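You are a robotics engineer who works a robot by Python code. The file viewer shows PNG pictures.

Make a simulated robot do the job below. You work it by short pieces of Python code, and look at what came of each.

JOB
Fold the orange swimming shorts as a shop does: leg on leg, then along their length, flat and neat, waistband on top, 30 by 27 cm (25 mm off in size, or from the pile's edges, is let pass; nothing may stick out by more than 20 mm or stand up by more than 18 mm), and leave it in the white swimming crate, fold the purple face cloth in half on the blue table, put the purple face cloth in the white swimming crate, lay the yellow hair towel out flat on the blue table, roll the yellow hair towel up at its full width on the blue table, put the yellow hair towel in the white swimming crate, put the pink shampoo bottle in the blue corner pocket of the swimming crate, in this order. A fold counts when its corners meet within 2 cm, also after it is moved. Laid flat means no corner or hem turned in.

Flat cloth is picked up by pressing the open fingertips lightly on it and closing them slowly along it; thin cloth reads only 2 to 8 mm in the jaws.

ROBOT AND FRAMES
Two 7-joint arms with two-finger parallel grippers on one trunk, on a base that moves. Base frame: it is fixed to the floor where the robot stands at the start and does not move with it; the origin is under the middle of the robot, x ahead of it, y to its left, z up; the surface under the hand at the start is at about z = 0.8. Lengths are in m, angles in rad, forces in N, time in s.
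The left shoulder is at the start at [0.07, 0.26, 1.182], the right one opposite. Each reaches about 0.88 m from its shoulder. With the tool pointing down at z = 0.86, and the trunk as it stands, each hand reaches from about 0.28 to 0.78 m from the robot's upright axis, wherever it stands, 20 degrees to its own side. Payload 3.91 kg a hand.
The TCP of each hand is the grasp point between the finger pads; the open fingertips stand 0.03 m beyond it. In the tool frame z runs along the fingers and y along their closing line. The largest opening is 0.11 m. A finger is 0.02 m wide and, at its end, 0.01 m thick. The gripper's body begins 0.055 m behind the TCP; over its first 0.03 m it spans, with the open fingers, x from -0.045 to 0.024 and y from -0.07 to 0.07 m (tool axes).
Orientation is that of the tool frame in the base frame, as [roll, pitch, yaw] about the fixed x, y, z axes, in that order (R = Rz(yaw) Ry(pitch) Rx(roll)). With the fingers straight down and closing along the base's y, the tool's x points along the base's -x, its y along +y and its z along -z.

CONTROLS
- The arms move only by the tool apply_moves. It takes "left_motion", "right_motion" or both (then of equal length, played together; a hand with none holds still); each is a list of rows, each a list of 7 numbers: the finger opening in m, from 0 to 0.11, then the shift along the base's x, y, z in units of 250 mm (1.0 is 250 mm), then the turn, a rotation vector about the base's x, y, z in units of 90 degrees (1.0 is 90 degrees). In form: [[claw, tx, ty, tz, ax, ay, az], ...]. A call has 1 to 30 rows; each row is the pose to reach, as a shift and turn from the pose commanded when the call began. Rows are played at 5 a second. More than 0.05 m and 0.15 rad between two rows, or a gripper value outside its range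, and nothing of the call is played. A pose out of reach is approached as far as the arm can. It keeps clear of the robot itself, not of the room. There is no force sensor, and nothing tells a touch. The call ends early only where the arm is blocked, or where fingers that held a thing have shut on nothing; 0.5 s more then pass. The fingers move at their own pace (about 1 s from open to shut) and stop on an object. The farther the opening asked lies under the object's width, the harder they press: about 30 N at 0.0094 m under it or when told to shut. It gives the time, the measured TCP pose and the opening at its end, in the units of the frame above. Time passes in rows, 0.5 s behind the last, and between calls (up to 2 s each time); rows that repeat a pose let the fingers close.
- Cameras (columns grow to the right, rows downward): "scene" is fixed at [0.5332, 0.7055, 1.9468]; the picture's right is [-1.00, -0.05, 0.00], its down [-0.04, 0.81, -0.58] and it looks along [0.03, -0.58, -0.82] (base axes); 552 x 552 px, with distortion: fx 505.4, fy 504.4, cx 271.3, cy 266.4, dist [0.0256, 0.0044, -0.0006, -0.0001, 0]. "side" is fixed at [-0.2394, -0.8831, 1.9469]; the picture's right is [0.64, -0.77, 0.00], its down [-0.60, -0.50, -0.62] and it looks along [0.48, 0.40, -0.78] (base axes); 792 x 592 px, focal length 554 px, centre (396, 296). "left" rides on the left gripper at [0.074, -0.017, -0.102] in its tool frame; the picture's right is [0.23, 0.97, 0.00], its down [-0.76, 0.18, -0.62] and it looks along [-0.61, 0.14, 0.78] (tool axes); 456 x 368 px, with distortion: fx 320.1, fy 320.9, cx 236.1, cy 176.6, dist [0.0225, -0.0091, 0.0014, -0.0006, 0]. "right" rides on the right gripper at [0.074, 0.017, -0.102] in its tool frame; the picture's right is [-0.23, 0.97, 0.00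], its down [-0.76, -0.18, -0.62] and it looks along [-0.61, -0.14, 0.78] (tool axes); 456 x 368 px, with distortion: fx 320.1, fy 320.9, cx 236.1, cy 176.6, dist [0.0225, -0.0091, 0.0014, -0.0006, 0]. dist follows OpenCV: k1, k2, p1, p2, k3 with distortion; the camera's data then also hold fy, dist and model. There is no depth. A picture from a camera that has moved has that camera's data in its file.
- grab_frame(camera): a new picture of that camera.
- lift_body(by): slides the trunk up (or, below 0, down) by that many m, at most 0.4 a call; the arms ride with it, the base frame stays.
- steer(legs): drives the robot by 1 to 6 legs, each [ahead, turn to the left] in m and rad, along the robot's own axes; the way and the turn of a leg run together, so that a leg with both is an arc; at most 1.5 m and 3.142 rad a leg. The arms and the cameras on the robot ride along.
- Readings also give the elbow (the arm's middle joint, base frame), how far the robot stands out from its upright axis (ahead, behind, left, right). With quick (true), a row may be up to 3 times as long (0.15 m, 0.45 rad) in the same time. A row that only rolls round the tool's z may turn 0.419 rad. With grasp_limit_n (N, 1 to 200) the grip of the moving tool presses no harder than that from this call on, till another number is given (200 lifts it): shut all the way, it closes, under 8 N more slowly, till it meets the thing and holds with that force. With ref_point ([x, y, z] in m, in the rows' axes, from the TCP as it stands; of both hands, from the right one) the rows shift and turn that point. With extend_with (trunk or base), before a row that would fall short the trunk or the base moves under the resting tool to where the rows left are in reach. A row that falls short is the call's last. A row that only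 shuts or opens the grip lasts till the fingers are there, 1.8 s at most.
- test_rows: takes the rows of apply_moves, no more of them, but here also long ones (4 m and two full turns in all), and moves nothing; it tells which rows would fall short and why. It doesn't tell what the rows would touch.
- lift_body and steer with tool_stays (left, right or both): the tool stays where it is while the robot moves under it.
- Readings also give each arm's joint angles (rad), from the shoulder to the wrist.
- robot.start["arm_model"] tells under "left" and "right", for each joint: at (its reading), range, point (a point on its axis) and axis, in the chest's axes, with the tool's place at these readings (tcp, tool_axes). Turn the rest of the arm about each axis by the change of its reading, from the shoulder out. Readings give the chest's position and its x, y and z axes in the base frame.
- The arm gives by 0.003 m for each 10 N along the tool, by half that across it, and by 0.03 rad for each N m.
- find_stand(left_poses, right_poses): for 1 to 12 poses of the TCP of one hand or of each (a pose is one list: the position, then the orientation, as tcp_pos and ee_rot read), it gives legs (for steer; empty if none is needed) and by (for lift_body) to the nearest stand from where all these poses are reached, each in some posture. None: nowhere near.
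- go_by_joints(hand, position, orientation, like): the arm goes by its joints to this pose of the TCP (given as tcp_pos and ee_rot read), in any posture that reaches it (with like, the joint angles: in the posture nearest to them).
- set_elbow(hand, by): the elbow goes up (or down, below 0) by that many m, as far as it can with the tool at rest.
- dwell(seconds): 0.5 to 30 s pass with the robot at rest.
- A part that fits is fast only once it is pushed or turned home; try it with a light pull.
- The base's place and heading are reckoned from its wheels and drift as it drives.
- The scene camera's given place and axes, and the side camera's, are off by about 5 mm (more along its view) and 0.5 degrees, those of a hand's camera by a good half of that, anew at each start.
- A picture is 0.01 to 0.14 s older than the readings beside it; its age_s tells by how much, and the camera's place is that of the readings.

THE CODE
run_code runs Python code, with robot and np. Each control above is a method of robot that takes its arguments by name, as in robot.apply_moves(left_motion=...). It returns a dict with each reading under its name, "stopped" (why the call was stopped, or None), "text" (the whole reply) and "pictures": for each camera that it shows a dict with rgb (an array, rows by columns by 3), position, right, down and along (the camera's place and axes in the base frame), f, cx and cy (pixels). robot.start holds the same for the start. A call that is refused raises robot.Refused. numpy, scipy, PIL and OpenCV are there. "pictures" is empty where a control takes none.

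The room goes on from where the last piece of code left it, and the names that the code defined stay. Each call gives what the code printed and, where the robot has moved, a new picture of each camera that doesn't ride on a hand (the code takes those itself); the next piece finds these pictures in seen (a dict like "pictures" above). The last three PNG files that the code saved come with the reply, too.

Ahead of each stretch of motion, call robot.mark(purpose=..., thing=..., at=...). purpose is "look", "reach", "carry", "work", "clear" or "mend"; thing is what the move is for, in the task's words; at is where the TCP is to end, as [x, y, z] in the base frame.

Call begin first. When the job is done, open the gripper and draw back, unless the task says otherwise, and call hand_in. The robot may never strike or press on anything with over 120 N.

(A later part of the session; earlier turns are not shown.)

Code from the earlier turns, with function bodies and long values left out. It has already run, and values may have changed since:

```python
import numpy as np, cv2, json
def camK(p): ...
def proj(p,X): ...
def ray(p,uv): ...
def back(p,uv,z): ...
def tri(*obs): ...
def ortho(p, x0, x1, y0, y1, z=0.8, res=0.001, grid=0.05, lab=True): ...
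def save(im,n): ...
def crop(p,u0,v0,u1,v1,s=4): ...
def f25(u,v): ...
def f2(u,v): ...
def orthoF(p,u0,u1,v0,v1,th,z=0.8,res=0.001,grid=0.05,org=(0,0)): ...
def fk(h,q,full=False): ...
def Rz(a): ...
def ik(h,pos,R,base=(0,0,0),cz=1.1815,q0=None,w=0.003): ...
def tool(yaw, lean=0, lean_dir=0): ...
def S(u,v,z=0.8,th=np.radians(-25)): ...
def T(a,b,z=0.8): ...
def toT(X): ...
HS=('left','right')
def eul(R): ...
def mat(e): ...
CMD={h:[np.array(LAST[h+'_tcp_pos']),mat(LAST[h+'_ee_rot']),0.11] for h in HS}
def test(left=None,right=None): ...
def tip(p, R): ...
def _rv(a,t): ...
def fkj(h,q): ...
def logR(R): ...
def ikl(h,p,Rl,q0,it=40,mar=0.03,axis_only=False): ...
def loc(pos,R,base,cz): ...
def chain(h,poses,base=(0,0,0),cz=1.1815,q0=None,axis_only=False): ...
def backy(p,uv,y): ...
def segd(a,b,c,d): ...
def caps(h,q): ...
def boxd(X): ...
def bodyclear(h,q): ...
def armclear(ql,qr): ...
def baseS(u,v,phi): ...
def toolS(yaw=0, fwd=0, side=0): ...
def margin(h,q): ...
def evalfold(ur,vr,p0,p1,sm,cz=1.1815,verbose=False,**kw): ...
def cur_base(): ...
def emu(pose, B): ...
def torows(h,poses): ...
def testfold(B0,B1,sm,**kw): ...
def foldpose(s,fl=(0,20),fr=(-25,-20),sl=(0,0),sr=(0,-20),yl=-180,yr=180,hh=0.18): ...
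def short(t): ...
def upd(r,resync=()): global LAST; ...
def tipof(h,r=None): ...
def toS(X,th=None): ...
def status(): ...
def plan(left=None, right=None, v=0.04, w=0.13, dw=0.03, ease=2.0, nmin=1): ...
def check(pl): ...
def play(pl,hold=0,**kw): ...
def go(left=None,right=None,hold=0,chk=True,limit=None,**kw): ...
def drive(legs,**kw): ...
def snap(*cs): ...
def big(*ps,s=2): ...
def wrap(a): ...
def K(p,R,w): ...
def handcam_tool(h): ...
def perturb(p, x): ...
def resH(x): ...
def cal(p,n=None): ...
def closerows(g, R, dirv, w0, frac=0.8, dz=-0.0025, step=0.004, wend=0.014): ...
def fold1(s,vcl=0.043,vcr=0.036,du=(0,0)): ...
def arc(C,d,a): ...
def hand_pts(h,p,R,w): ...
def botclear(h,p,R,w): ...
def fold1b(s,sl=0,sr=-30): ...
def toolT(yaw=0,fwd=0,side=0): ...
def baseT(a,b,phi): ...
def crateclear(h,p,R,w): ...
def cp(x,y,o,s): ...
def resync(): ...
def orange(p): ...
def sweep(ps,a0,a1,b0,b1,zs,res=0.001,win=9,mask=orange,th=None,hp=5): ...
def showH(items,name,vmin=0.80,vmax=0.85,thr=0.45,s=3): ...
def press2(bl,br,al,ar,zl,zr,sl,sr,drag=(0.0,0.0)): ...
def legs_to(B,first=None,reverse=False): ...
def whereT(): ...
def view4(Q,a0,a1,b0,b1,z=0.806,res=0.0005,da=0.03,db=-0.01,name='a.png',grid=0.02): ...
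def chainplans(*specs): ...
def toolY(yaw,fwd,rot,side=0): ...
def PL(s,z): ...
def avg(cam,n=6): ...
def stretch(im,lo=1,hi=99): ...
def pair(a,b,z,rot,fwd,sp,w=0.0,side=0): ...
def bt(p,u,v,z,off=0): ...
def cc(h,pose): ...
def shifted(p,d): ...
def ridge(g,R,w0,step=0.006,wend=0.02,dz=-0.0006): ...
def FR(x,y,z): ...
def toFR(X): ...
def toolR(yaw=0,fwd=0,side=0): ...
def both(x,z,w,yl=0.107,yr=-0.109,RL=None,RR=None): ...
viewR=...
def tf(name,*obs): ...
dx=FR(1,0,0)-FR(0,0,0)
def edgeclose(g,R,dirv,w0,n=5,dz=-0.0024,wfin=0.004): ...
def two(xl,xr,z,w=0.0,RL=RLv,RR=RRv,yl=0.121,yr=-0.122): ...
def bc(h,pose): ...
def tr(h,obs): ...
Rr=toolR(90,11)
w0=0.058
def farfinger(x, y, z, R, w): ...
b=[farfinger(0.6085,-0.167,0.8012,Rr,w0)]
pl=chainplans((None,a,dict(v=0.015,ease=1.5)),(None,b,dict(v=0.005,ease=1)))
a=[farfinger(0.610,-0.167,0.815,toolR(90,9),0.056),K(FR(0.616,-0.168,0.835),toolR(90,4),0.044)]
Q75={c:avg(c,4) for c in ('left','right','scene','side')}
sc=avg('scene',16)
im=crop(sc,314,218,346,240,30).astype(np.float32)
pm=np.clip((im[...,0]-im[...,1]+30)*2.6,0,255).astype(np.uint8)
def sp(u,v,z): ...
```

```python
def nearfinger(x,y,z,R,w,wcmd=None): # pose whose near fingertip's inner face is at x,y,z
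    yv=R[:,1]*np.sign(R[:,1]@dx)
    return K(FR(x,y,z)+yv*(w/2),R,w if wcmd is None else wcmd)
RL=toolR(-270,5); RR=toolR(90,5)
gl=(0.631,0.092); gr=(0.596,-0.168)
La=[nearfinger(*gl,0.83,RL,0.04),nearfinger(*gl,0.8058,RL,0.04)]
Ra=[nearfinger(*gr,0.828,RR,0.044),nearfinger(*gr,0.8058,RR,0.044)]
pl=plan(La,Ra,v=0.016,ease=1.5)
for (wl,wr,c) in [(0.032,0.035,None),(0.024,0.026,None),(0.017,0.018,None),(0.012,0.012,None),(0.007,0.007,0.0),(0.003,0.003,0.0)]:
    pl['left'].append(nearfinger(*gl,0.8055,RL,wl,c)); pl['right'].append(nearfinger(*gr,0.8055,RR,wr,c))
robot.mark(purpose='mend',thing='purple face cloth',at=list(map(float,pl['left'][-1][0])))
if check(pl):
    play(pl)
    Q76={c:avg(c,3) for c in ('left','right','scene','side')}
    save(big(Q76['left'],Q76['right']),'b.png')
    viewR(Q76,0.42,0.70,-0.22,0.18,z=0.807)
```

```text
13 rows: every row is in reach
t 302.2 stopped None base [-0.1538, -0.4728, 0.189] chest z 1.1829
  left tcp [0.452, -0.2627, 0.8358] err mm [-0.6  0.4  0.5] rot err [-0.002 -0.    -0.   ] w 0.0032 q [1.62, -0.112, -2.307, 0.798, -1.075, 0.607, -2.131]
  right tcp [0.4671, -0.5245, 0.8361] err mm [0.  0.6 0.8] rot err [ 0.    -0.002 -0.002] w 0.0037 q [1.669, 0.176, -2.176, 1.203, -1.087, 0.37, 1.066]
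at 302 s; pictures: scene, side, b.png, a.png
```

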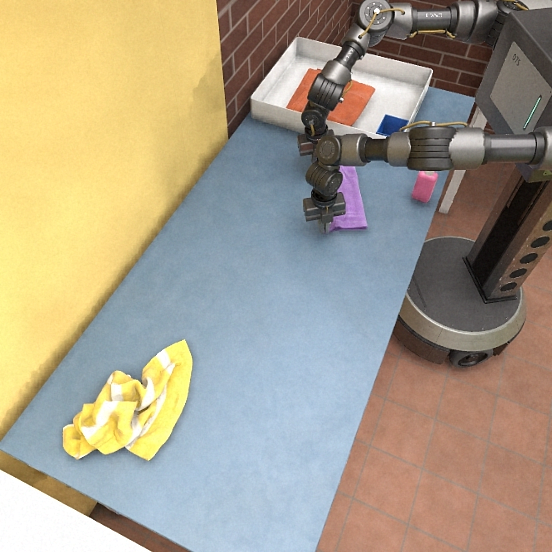

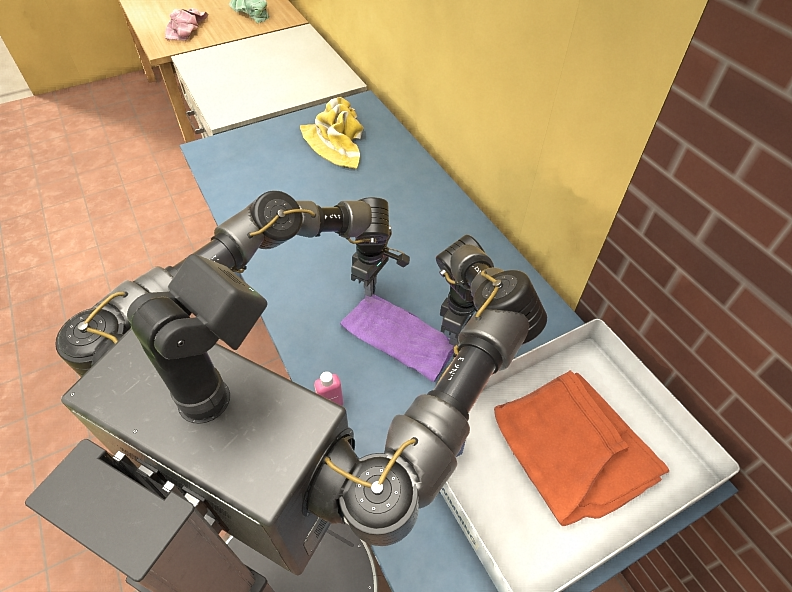

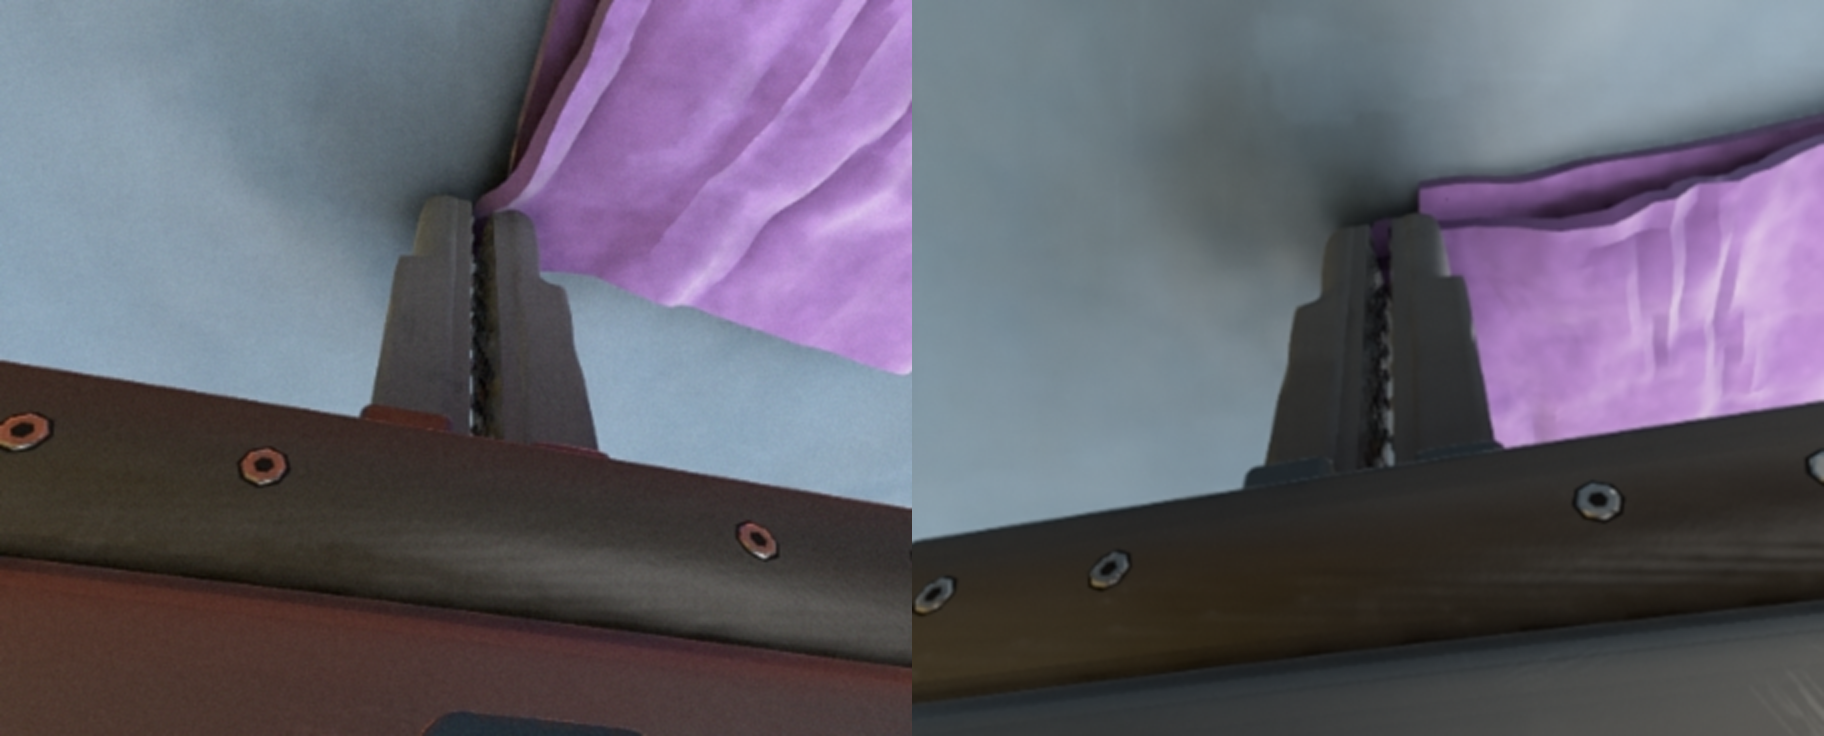

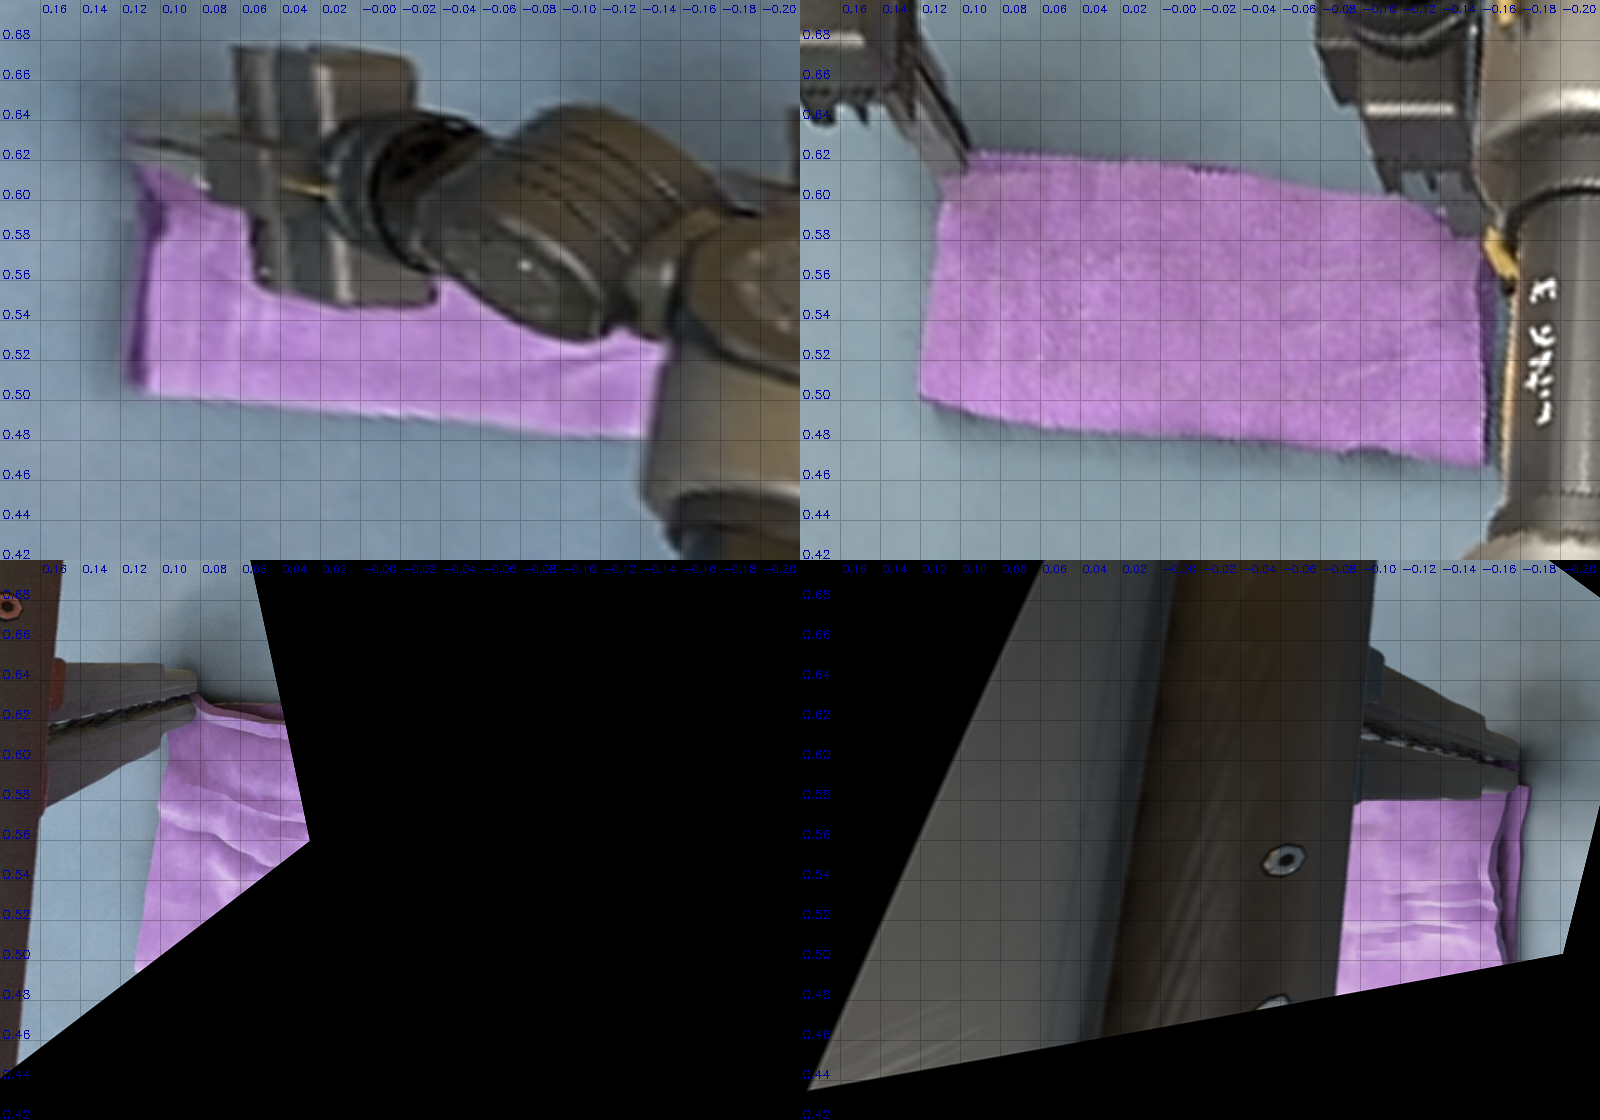

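```python
L=[K(FR(0.626,0.091,0.818),RL,0),K(FR(0.598,0.091,0.848),RL,0)]
R=[K(FR(0.589,-0.169,0.818),RR,0),K(FR(0.556,-0.171,0.848),RR,0)]
robot.mark(purpose='mend',thing='purple face cloth',at=list(map(float,L[-1][0])))
if go(L,R,v=0.014,ease=1.5):
    Q77={c:avg(c,3) for c in ('left','right','scene','side')}
    save(big(Q77['left'],Q77['right']),'b.png')
    viewR(Q77,0.42,0.70,-0.22,0.18,z=0.804)
```

```text
6 rows: every row is in reach
STOPPED t: 303.3
left_tcp_pos: [0.4322, -0.268, 0.8659]
left_ee_rot: [3.054, -0.002, -1.382]
left_width: 0.0
left_joint angles: [1.698, -0.03, -2.201, 1.016, -1.117, 0.51, -2.051]
left_elbow: [0.242, -0.169, 1.213]
right_tcp_pos: [0.442, -0.5327, 0.8664]
right_ee_rot: [3.054, 0.0, -1.382]
right_width: 0.0024
right_joint angles: [1.731, 0.25, -2.117, 1.393, -1.133, 0.319, 1.152]
right_elbow: [0.342, -0.712, 1.227]
left joints allow a turn about the tool's z of: [1.222, -5.236]
right joints allow a turn about the tool's z of: [1.92, -4.363]
trunk travel left (down, up): [-0.693, 0.247]
robot x, y, heading: [-0.1539, -0.4729, 0.189]
stands out: [0.68, 0.28, 0.33, 0.41]
chest position: [-0.1538, -0.4742, 1.1828]
chest axes: [[0.9816, 0.1912, 0.0002], [-0.1912, 0.9816, 0.0002], [-0.0002, -0.0002, 1.0]]
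stopped in row 4 (left hand): the held thing left the tool; the commanded pose is now the measured one
t 303.3 stopped stopped in row 4 (left hand): the held thing left the tool; the commanded pose is now the measured one base [-0.1539, -0.4729, 0.189] chest z 1.1828
  left tcp [0.4322, -0.268, 0.8659] err mm [ 13.2   2.6 -12. ] rot err [-0.002 -0.    -0.   ] w 0.0 q [1.698, -0.03, -2.201, 1.016, -1.117, 0.51, -2.051]
  right tcp [0.442, -0.5327, 0.8664] err mm [ 15.    3.1 -11.5] rot err [-0.  0. -0.] w 0.0024 q [1.731, 0.25, -2.117, 1.393, -1.133, 0.319, 1.152]
at 303 s; pictures: scene, side
```

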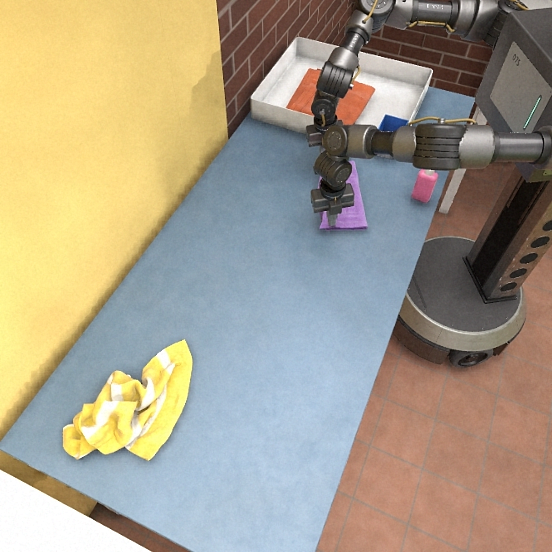

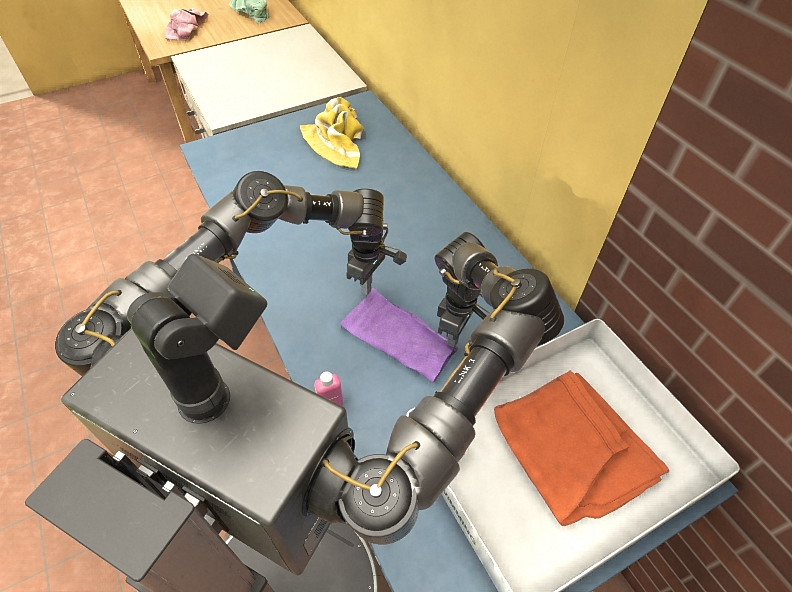

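```python
Q77={c:avg(c,6) for c in ('left','right','scene','side')}
save(big(Q77['left'],Q77['right']),'b.png')
viewR(Q77,0.42,0.70,-0.22,0.18,z=0.804)
save(crop(Q77['scene'],310,205,375,240,16),'c.png')
print({h:toFR(tipof(h)).round(4) for h in HS})
```

```text
{'left': array([0.612, 0.091, 0.836]), 'right': array([ 0.571, -0.171,  0.837])}
at 303 s; pictures: b.png, a.png, c.png
```

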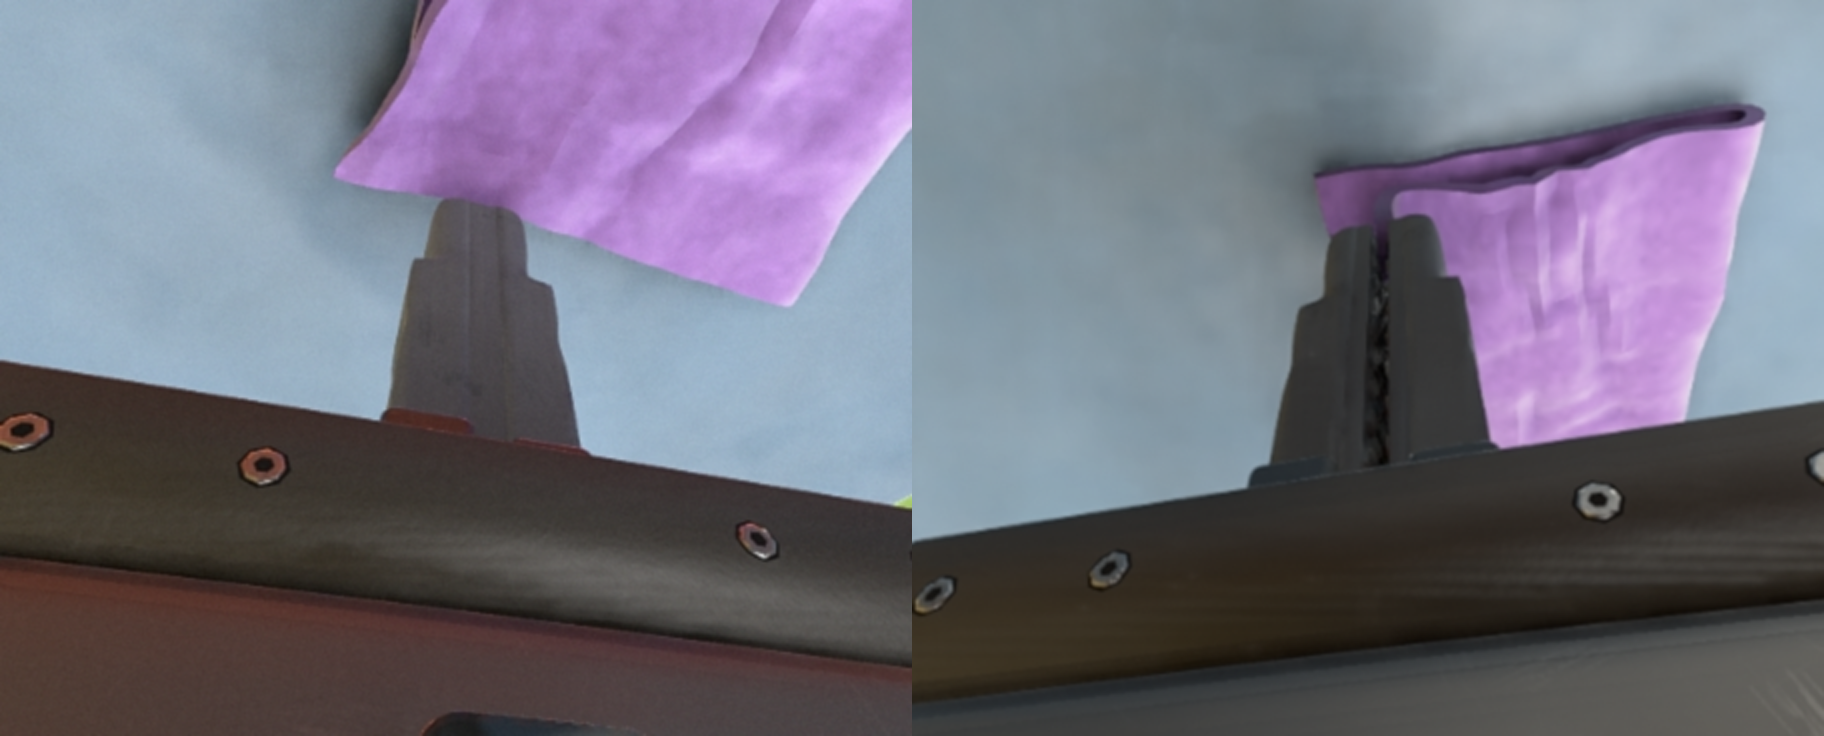

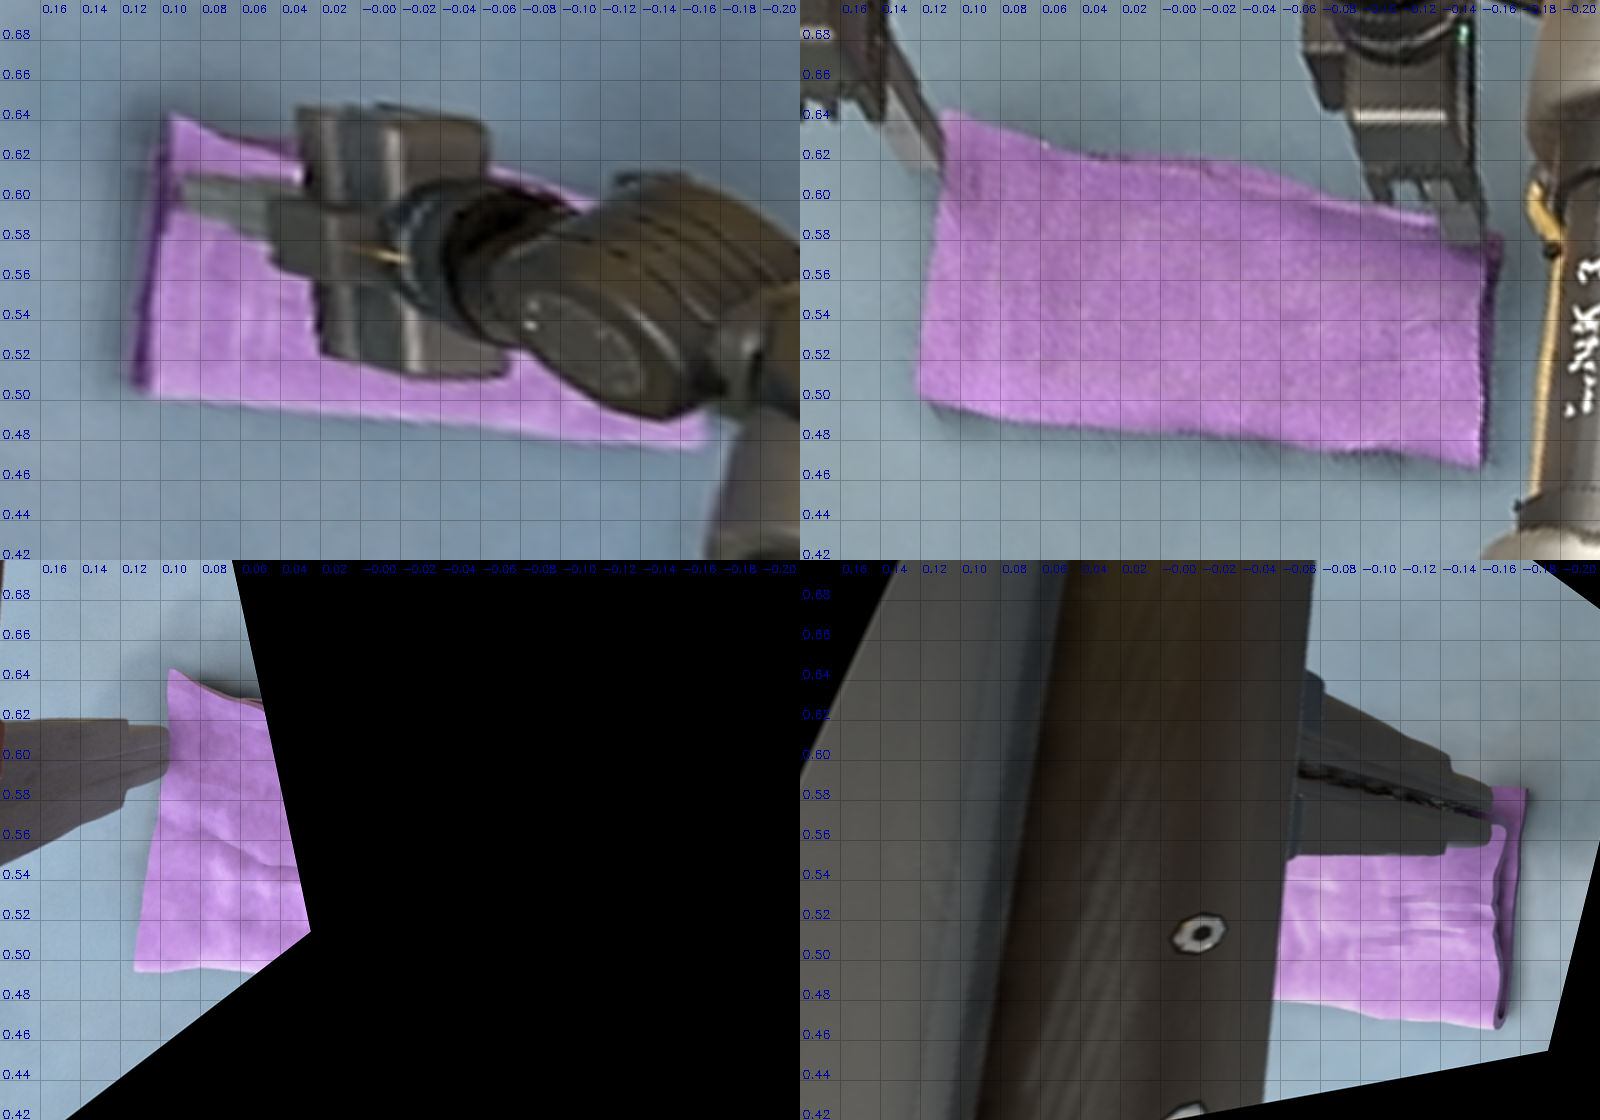

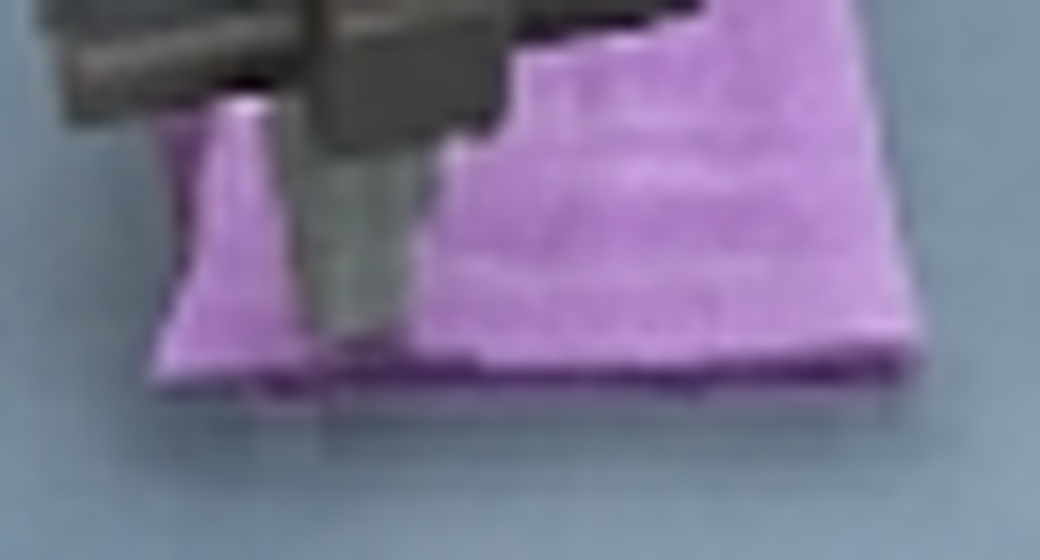

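```python
RL=toolR(-270,4); gl=(0.625,0.083)
CMD['left'][2]=0.0
La=[nearfinger(0.622,0.084,0.83,RL,0.034),nearfinger(*gl,0.8035,RL,0.036)]
pl=plan(La,None,v=0.014,dw=0.02,ease=1.5)
for (wl,c,z) in [(0.030,None,0.803),(0.024,None,0.803),(0.018,None,0.803),(0.012,None,0.8032),(0.007,0.0,0.804),(0.003,0.0,0.805)]:
    pl['left'].append(nearfinger(*gl,z,RL,wl,c))
robot.mark(purpose='mend',thing='purple face cloth',at=list(map(float,pl['left'][-1][0])))
if check(pl):
    play(pl)
    Q78={c:avg(c,3) for c in ('left','right','scene','side')}
    save(big(Q78['left'],Q78['right']),'b.png')
    save(crop(Q78['scene'],310,205,375,240,16),'c.png')
```

```text
12 rows: every row is in reach
t 306.1 stopped None base [-0.1538, -0.4728, 0.189] chest z 1.1828
  left tcp [0.4487, -0.2734, 0.8357] err mm [ 0.8 -0.1  0.9] rot err [-0.002 -0.003  0.002] w 0.0039 q [1.628, -0.101, -2.269, 0.859, -1.073, 0.545, -2.089]
  right tcp [0.442, -0.5328, 0.8663] err mm [ 0.  -0.1 -0.1] rot err [-0.     0.001  0.   ] w 0.0024 q [1.731, 0.25, -2.117, 1.393, -1.133, 0.321, 1.15]
at 306 s; pictures: scene, side, b.png, c.png
```

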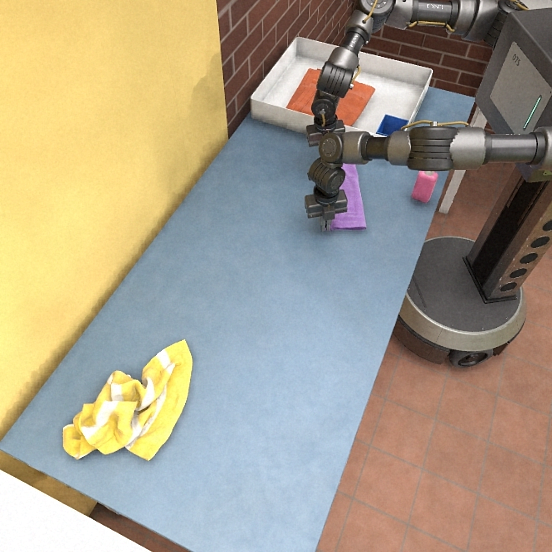

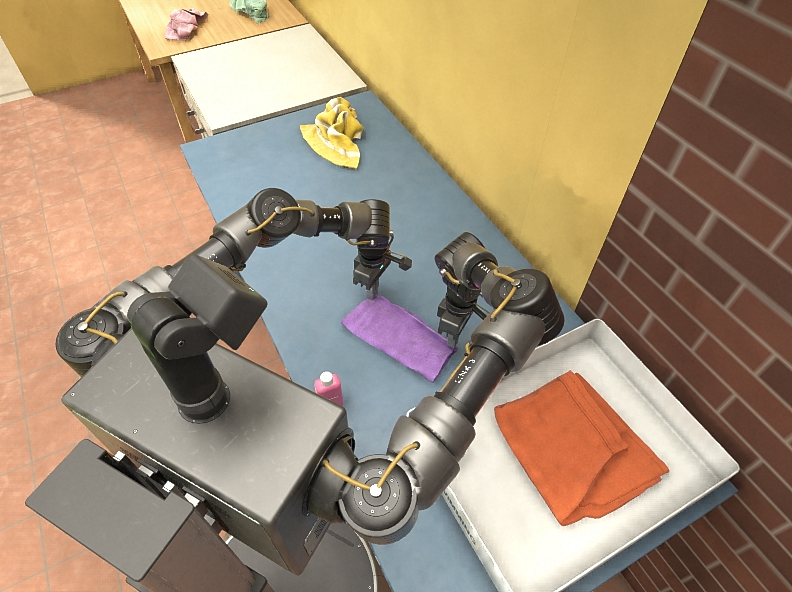

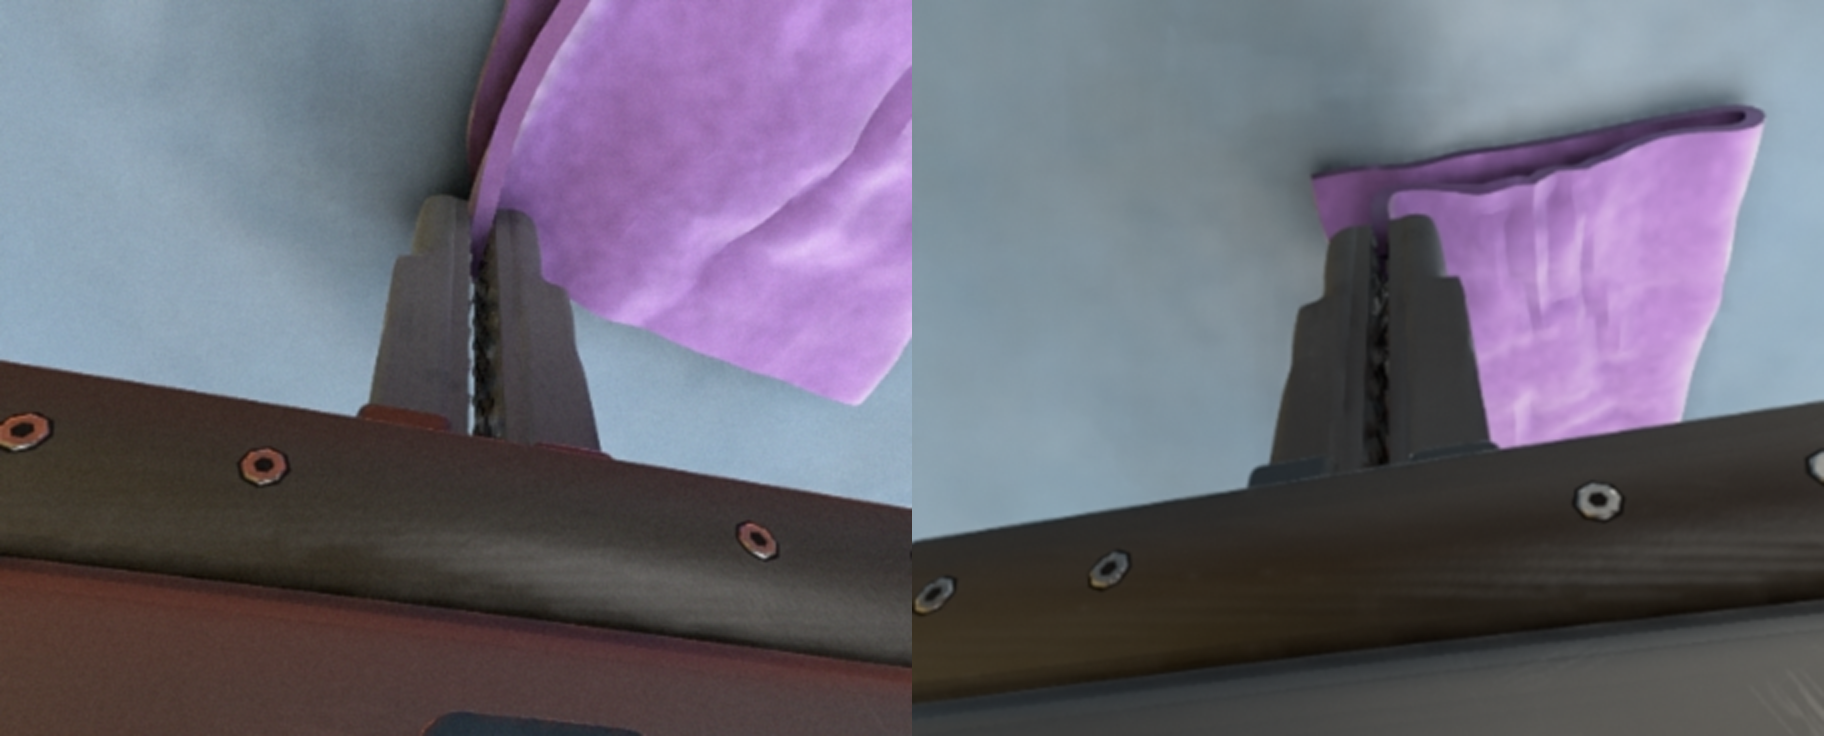

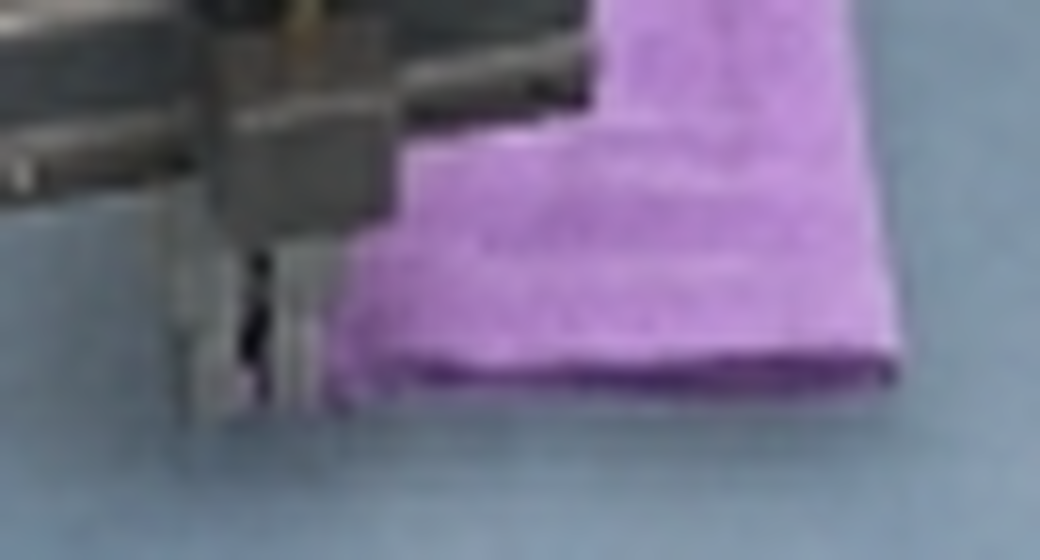

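```python
CMD['right'][2]=0.0
L=[K(FR(0.620,0.084,0.818),RL,0),K(FR(0.585,0.086,0.845),RL,0)]
R=[K(FR(0.564,-0.171,0.838),RR,0),K(FR(0.540,-0.171,0.843),RR,0)]
robot.mark(purpose='mend',thing='purple face cloth',at=list(map(float,L[-1][0])))
go(L,R,v=0.014,ease=1.5)
Q79={c:avg(c,3) for c in ('left','right','scene','side')}
save(big(Q79['left'],Q79['right']),'b.png')
viewR(Q79,0.42,0.70,-0.22,0.18,z=0.804)
```

```text
6 rows: every row is in reach
t 307.9 stopped None base [-0.1539, -0.4728, 0.189] chest z 1.1823
  left tcp [0.4074, -0.2778, 0.875] err mm [0.7 0.2 0.1] rot err [ 0.    -0.002 -0.   ] w 0.0025 q [1.717, 0.042, -2.089, 1.21, -1.161, 0.377, -1.955]
  right tcp [0.4122, -0.5388, 0.8722] err mm [ 0.9  0.  -0.7] rot err [-0.     0.001 -0.   ] w 0.0024 q [1.747, 0.307, -2.077, 1.559, -1.148, 0.258, 1.246]
at 308 s; pictures: scene, side, b.png, a.png
```

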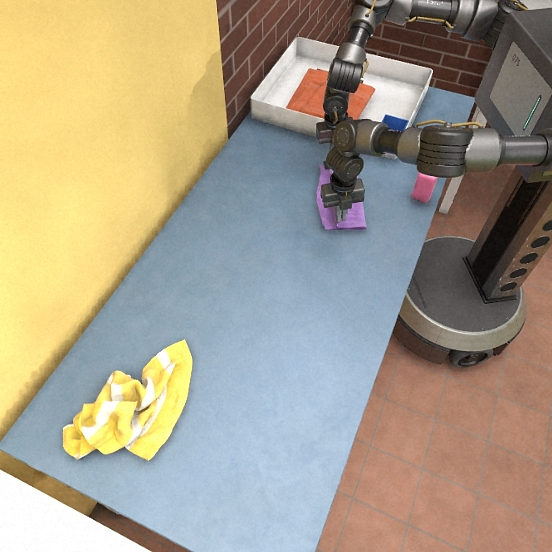

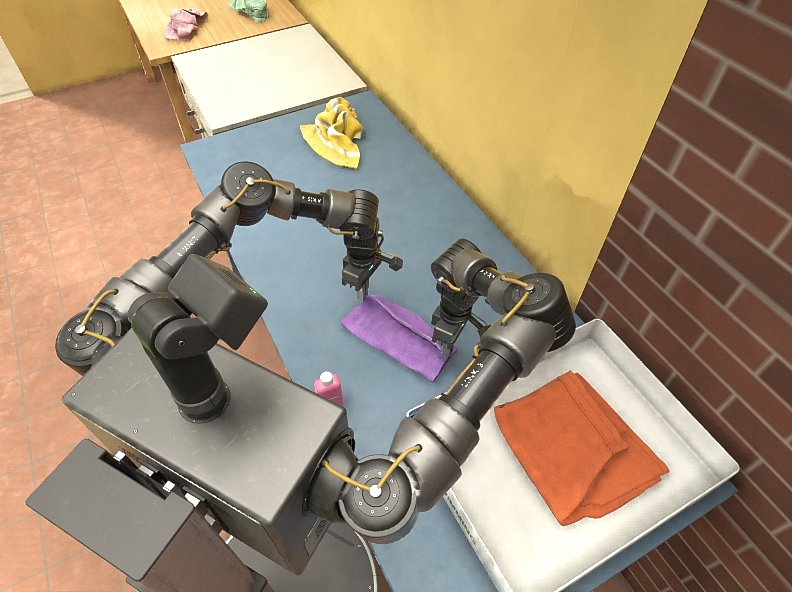

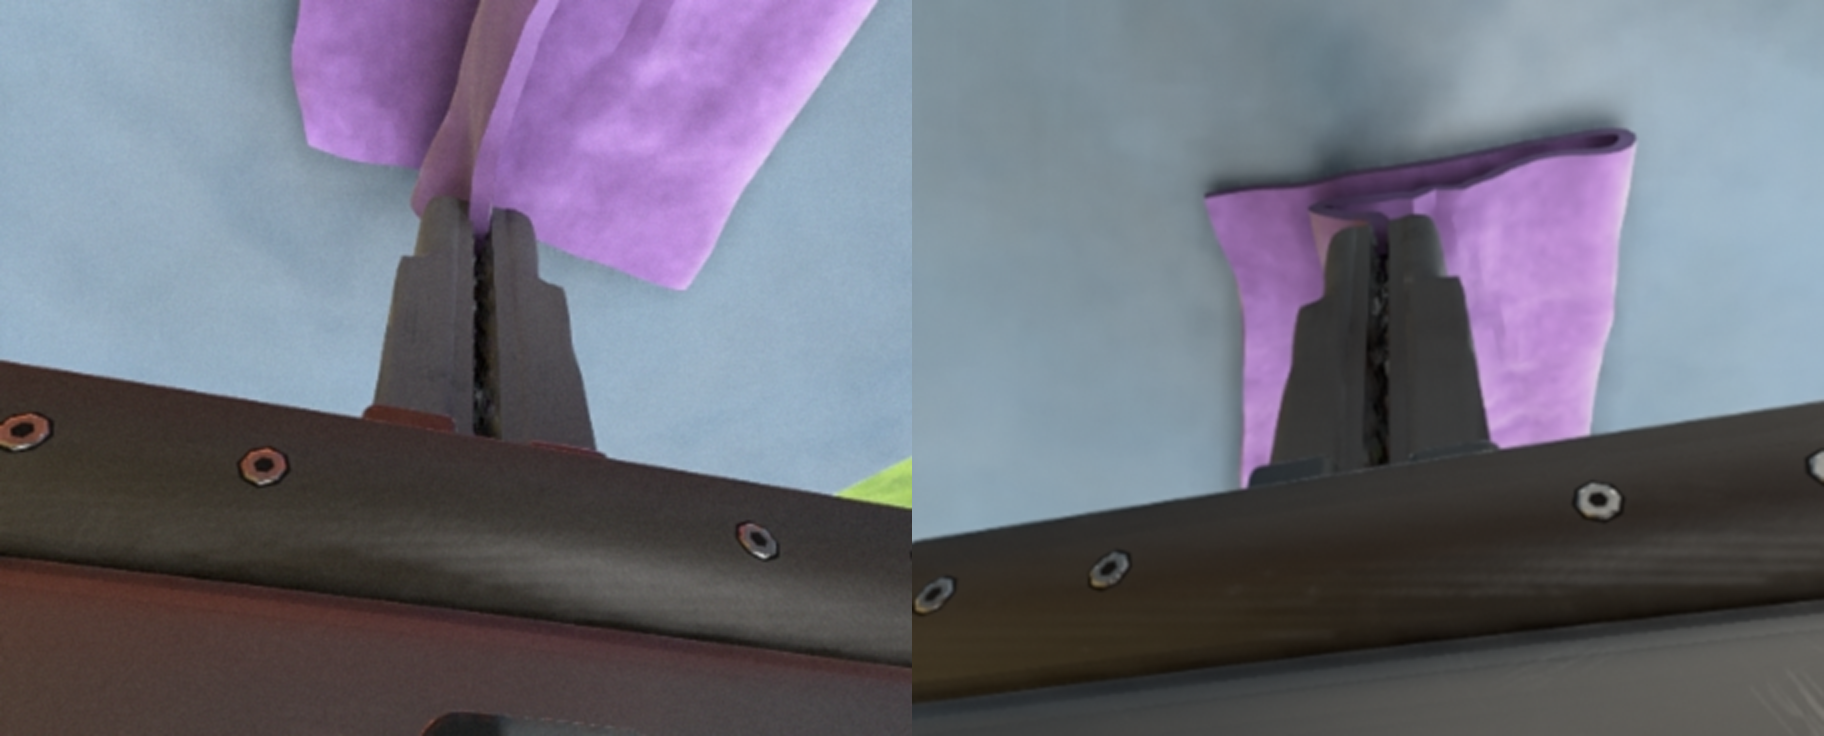

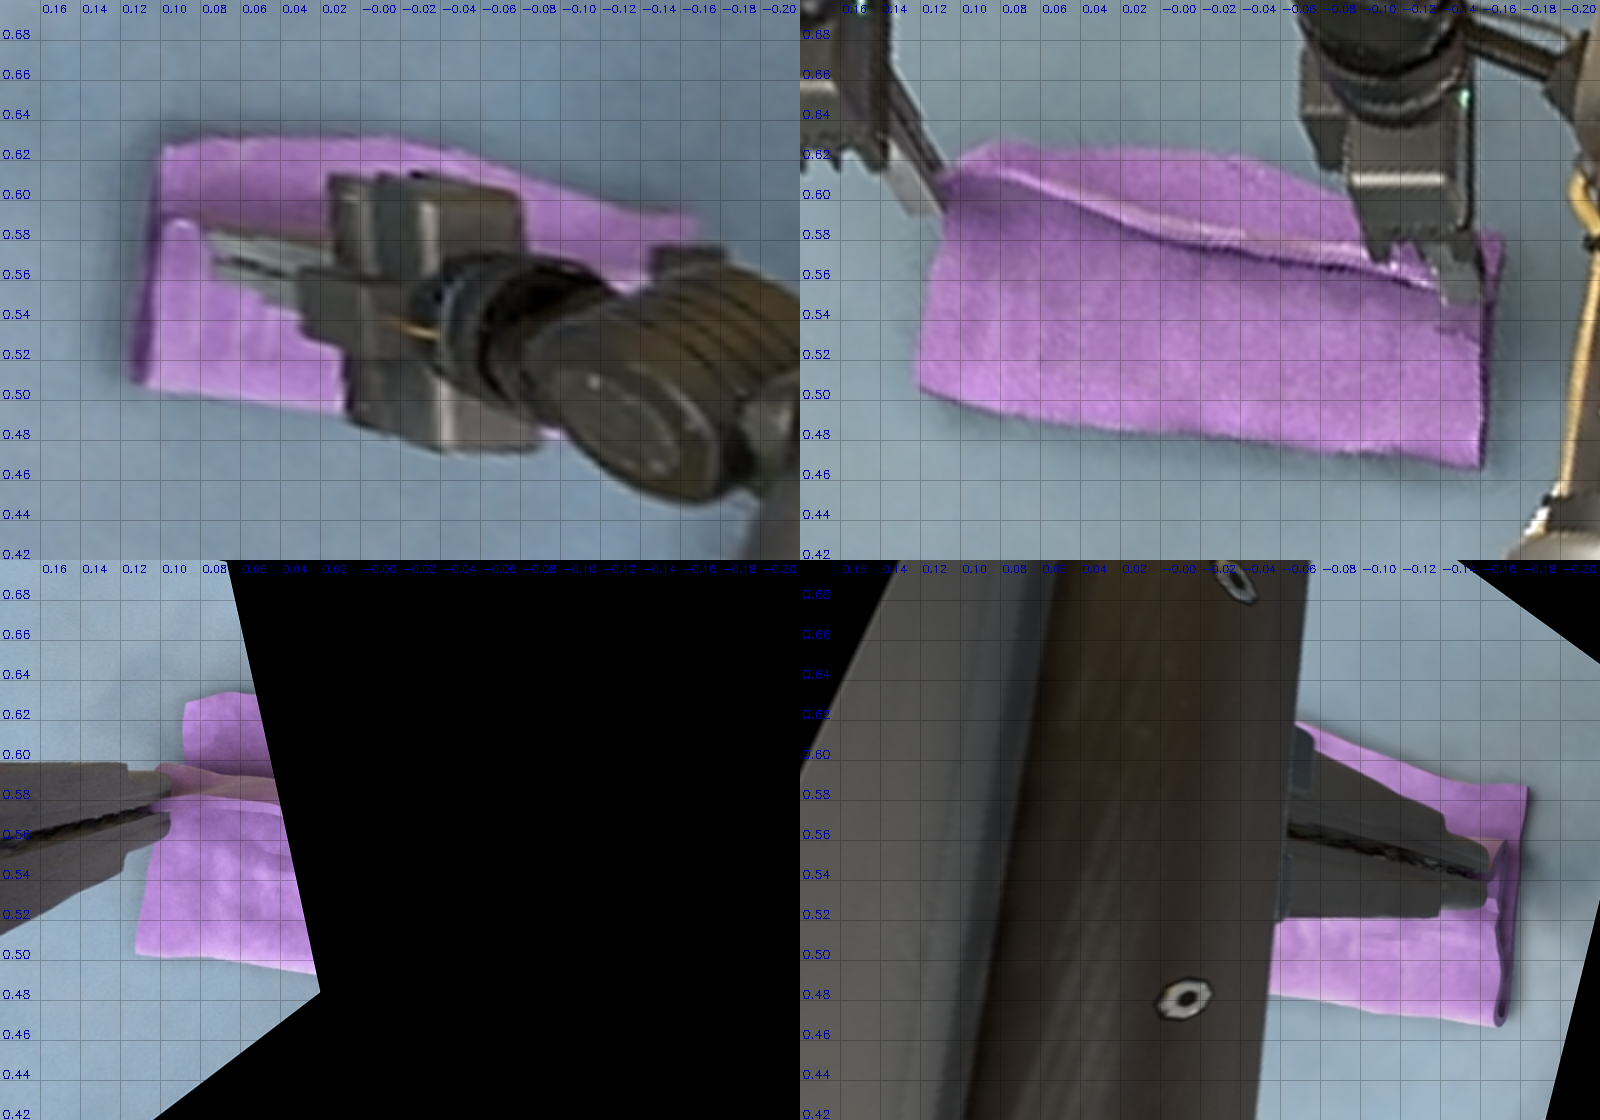

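```python
kl=[(0.560,0.087,0.885),(0.515,0.090,0.915),(0.490,0.092,0.917)]; kr=[(0.518,-0.168,0.885),(0.478,-0.165,0.915),(0.455,-0.163,0.917)]
kl2=[(0.535,0.087,0.895),(0.575,0.083,0.858),(0.598,0.081,0.822)]; kr2=[(0.498,-0.167,0.895),(0.54,-0.171,0.858),(0.563,-0.173,0.822)]
f=lambda ks,R:[K(FR(*k),R,0) for k in ks]
pl=chainplans((f(kl,RL),f(kr,RR),dict(v=0.02,ease=1.5)),(f(kl2,RL),f(kr2,RR),dict(v=0.02,ease=1.5)))
robot.mark(purpose='work',thing='purple face cloth',at=list(map(float,pl['left'][-1][0])))
if check(pl):
    play(pl)
    Q80={c:avg(c,3) for c in ('left','right','scene','side')}
    save(big(Q80['left'],Q80['right']),'b.png')
    viewR(Q80,0.42,0.70,-0.22,0.18,z=0.807)
```

```text
17 rows: every row is in reach
t 312.2 stopped None base [-0.1539, -0.4728, 0.189] chest z 1.1831
  left tcp [0.4206, -0.2805, 0.852] err mm [ 0.3 -0.   0.1] rot err [ 0.    -0.002 -0.   ] w 0.0025 q [1.676, -0.012, -2.155, 1.096, -1.11, 0.415, -1.991]
  right tcp [0.4342, -0.5362, 0.8518] err mm [ 0.1  0.3 -0.1] rot err [-0.     0.001 -0.   ] w 0.0024 q [1.698, 0.269, -2.1, 1.419, -1.133, 0.276, 1.161]
at 312 s; pictures: scene, side, b.png, a.png
```

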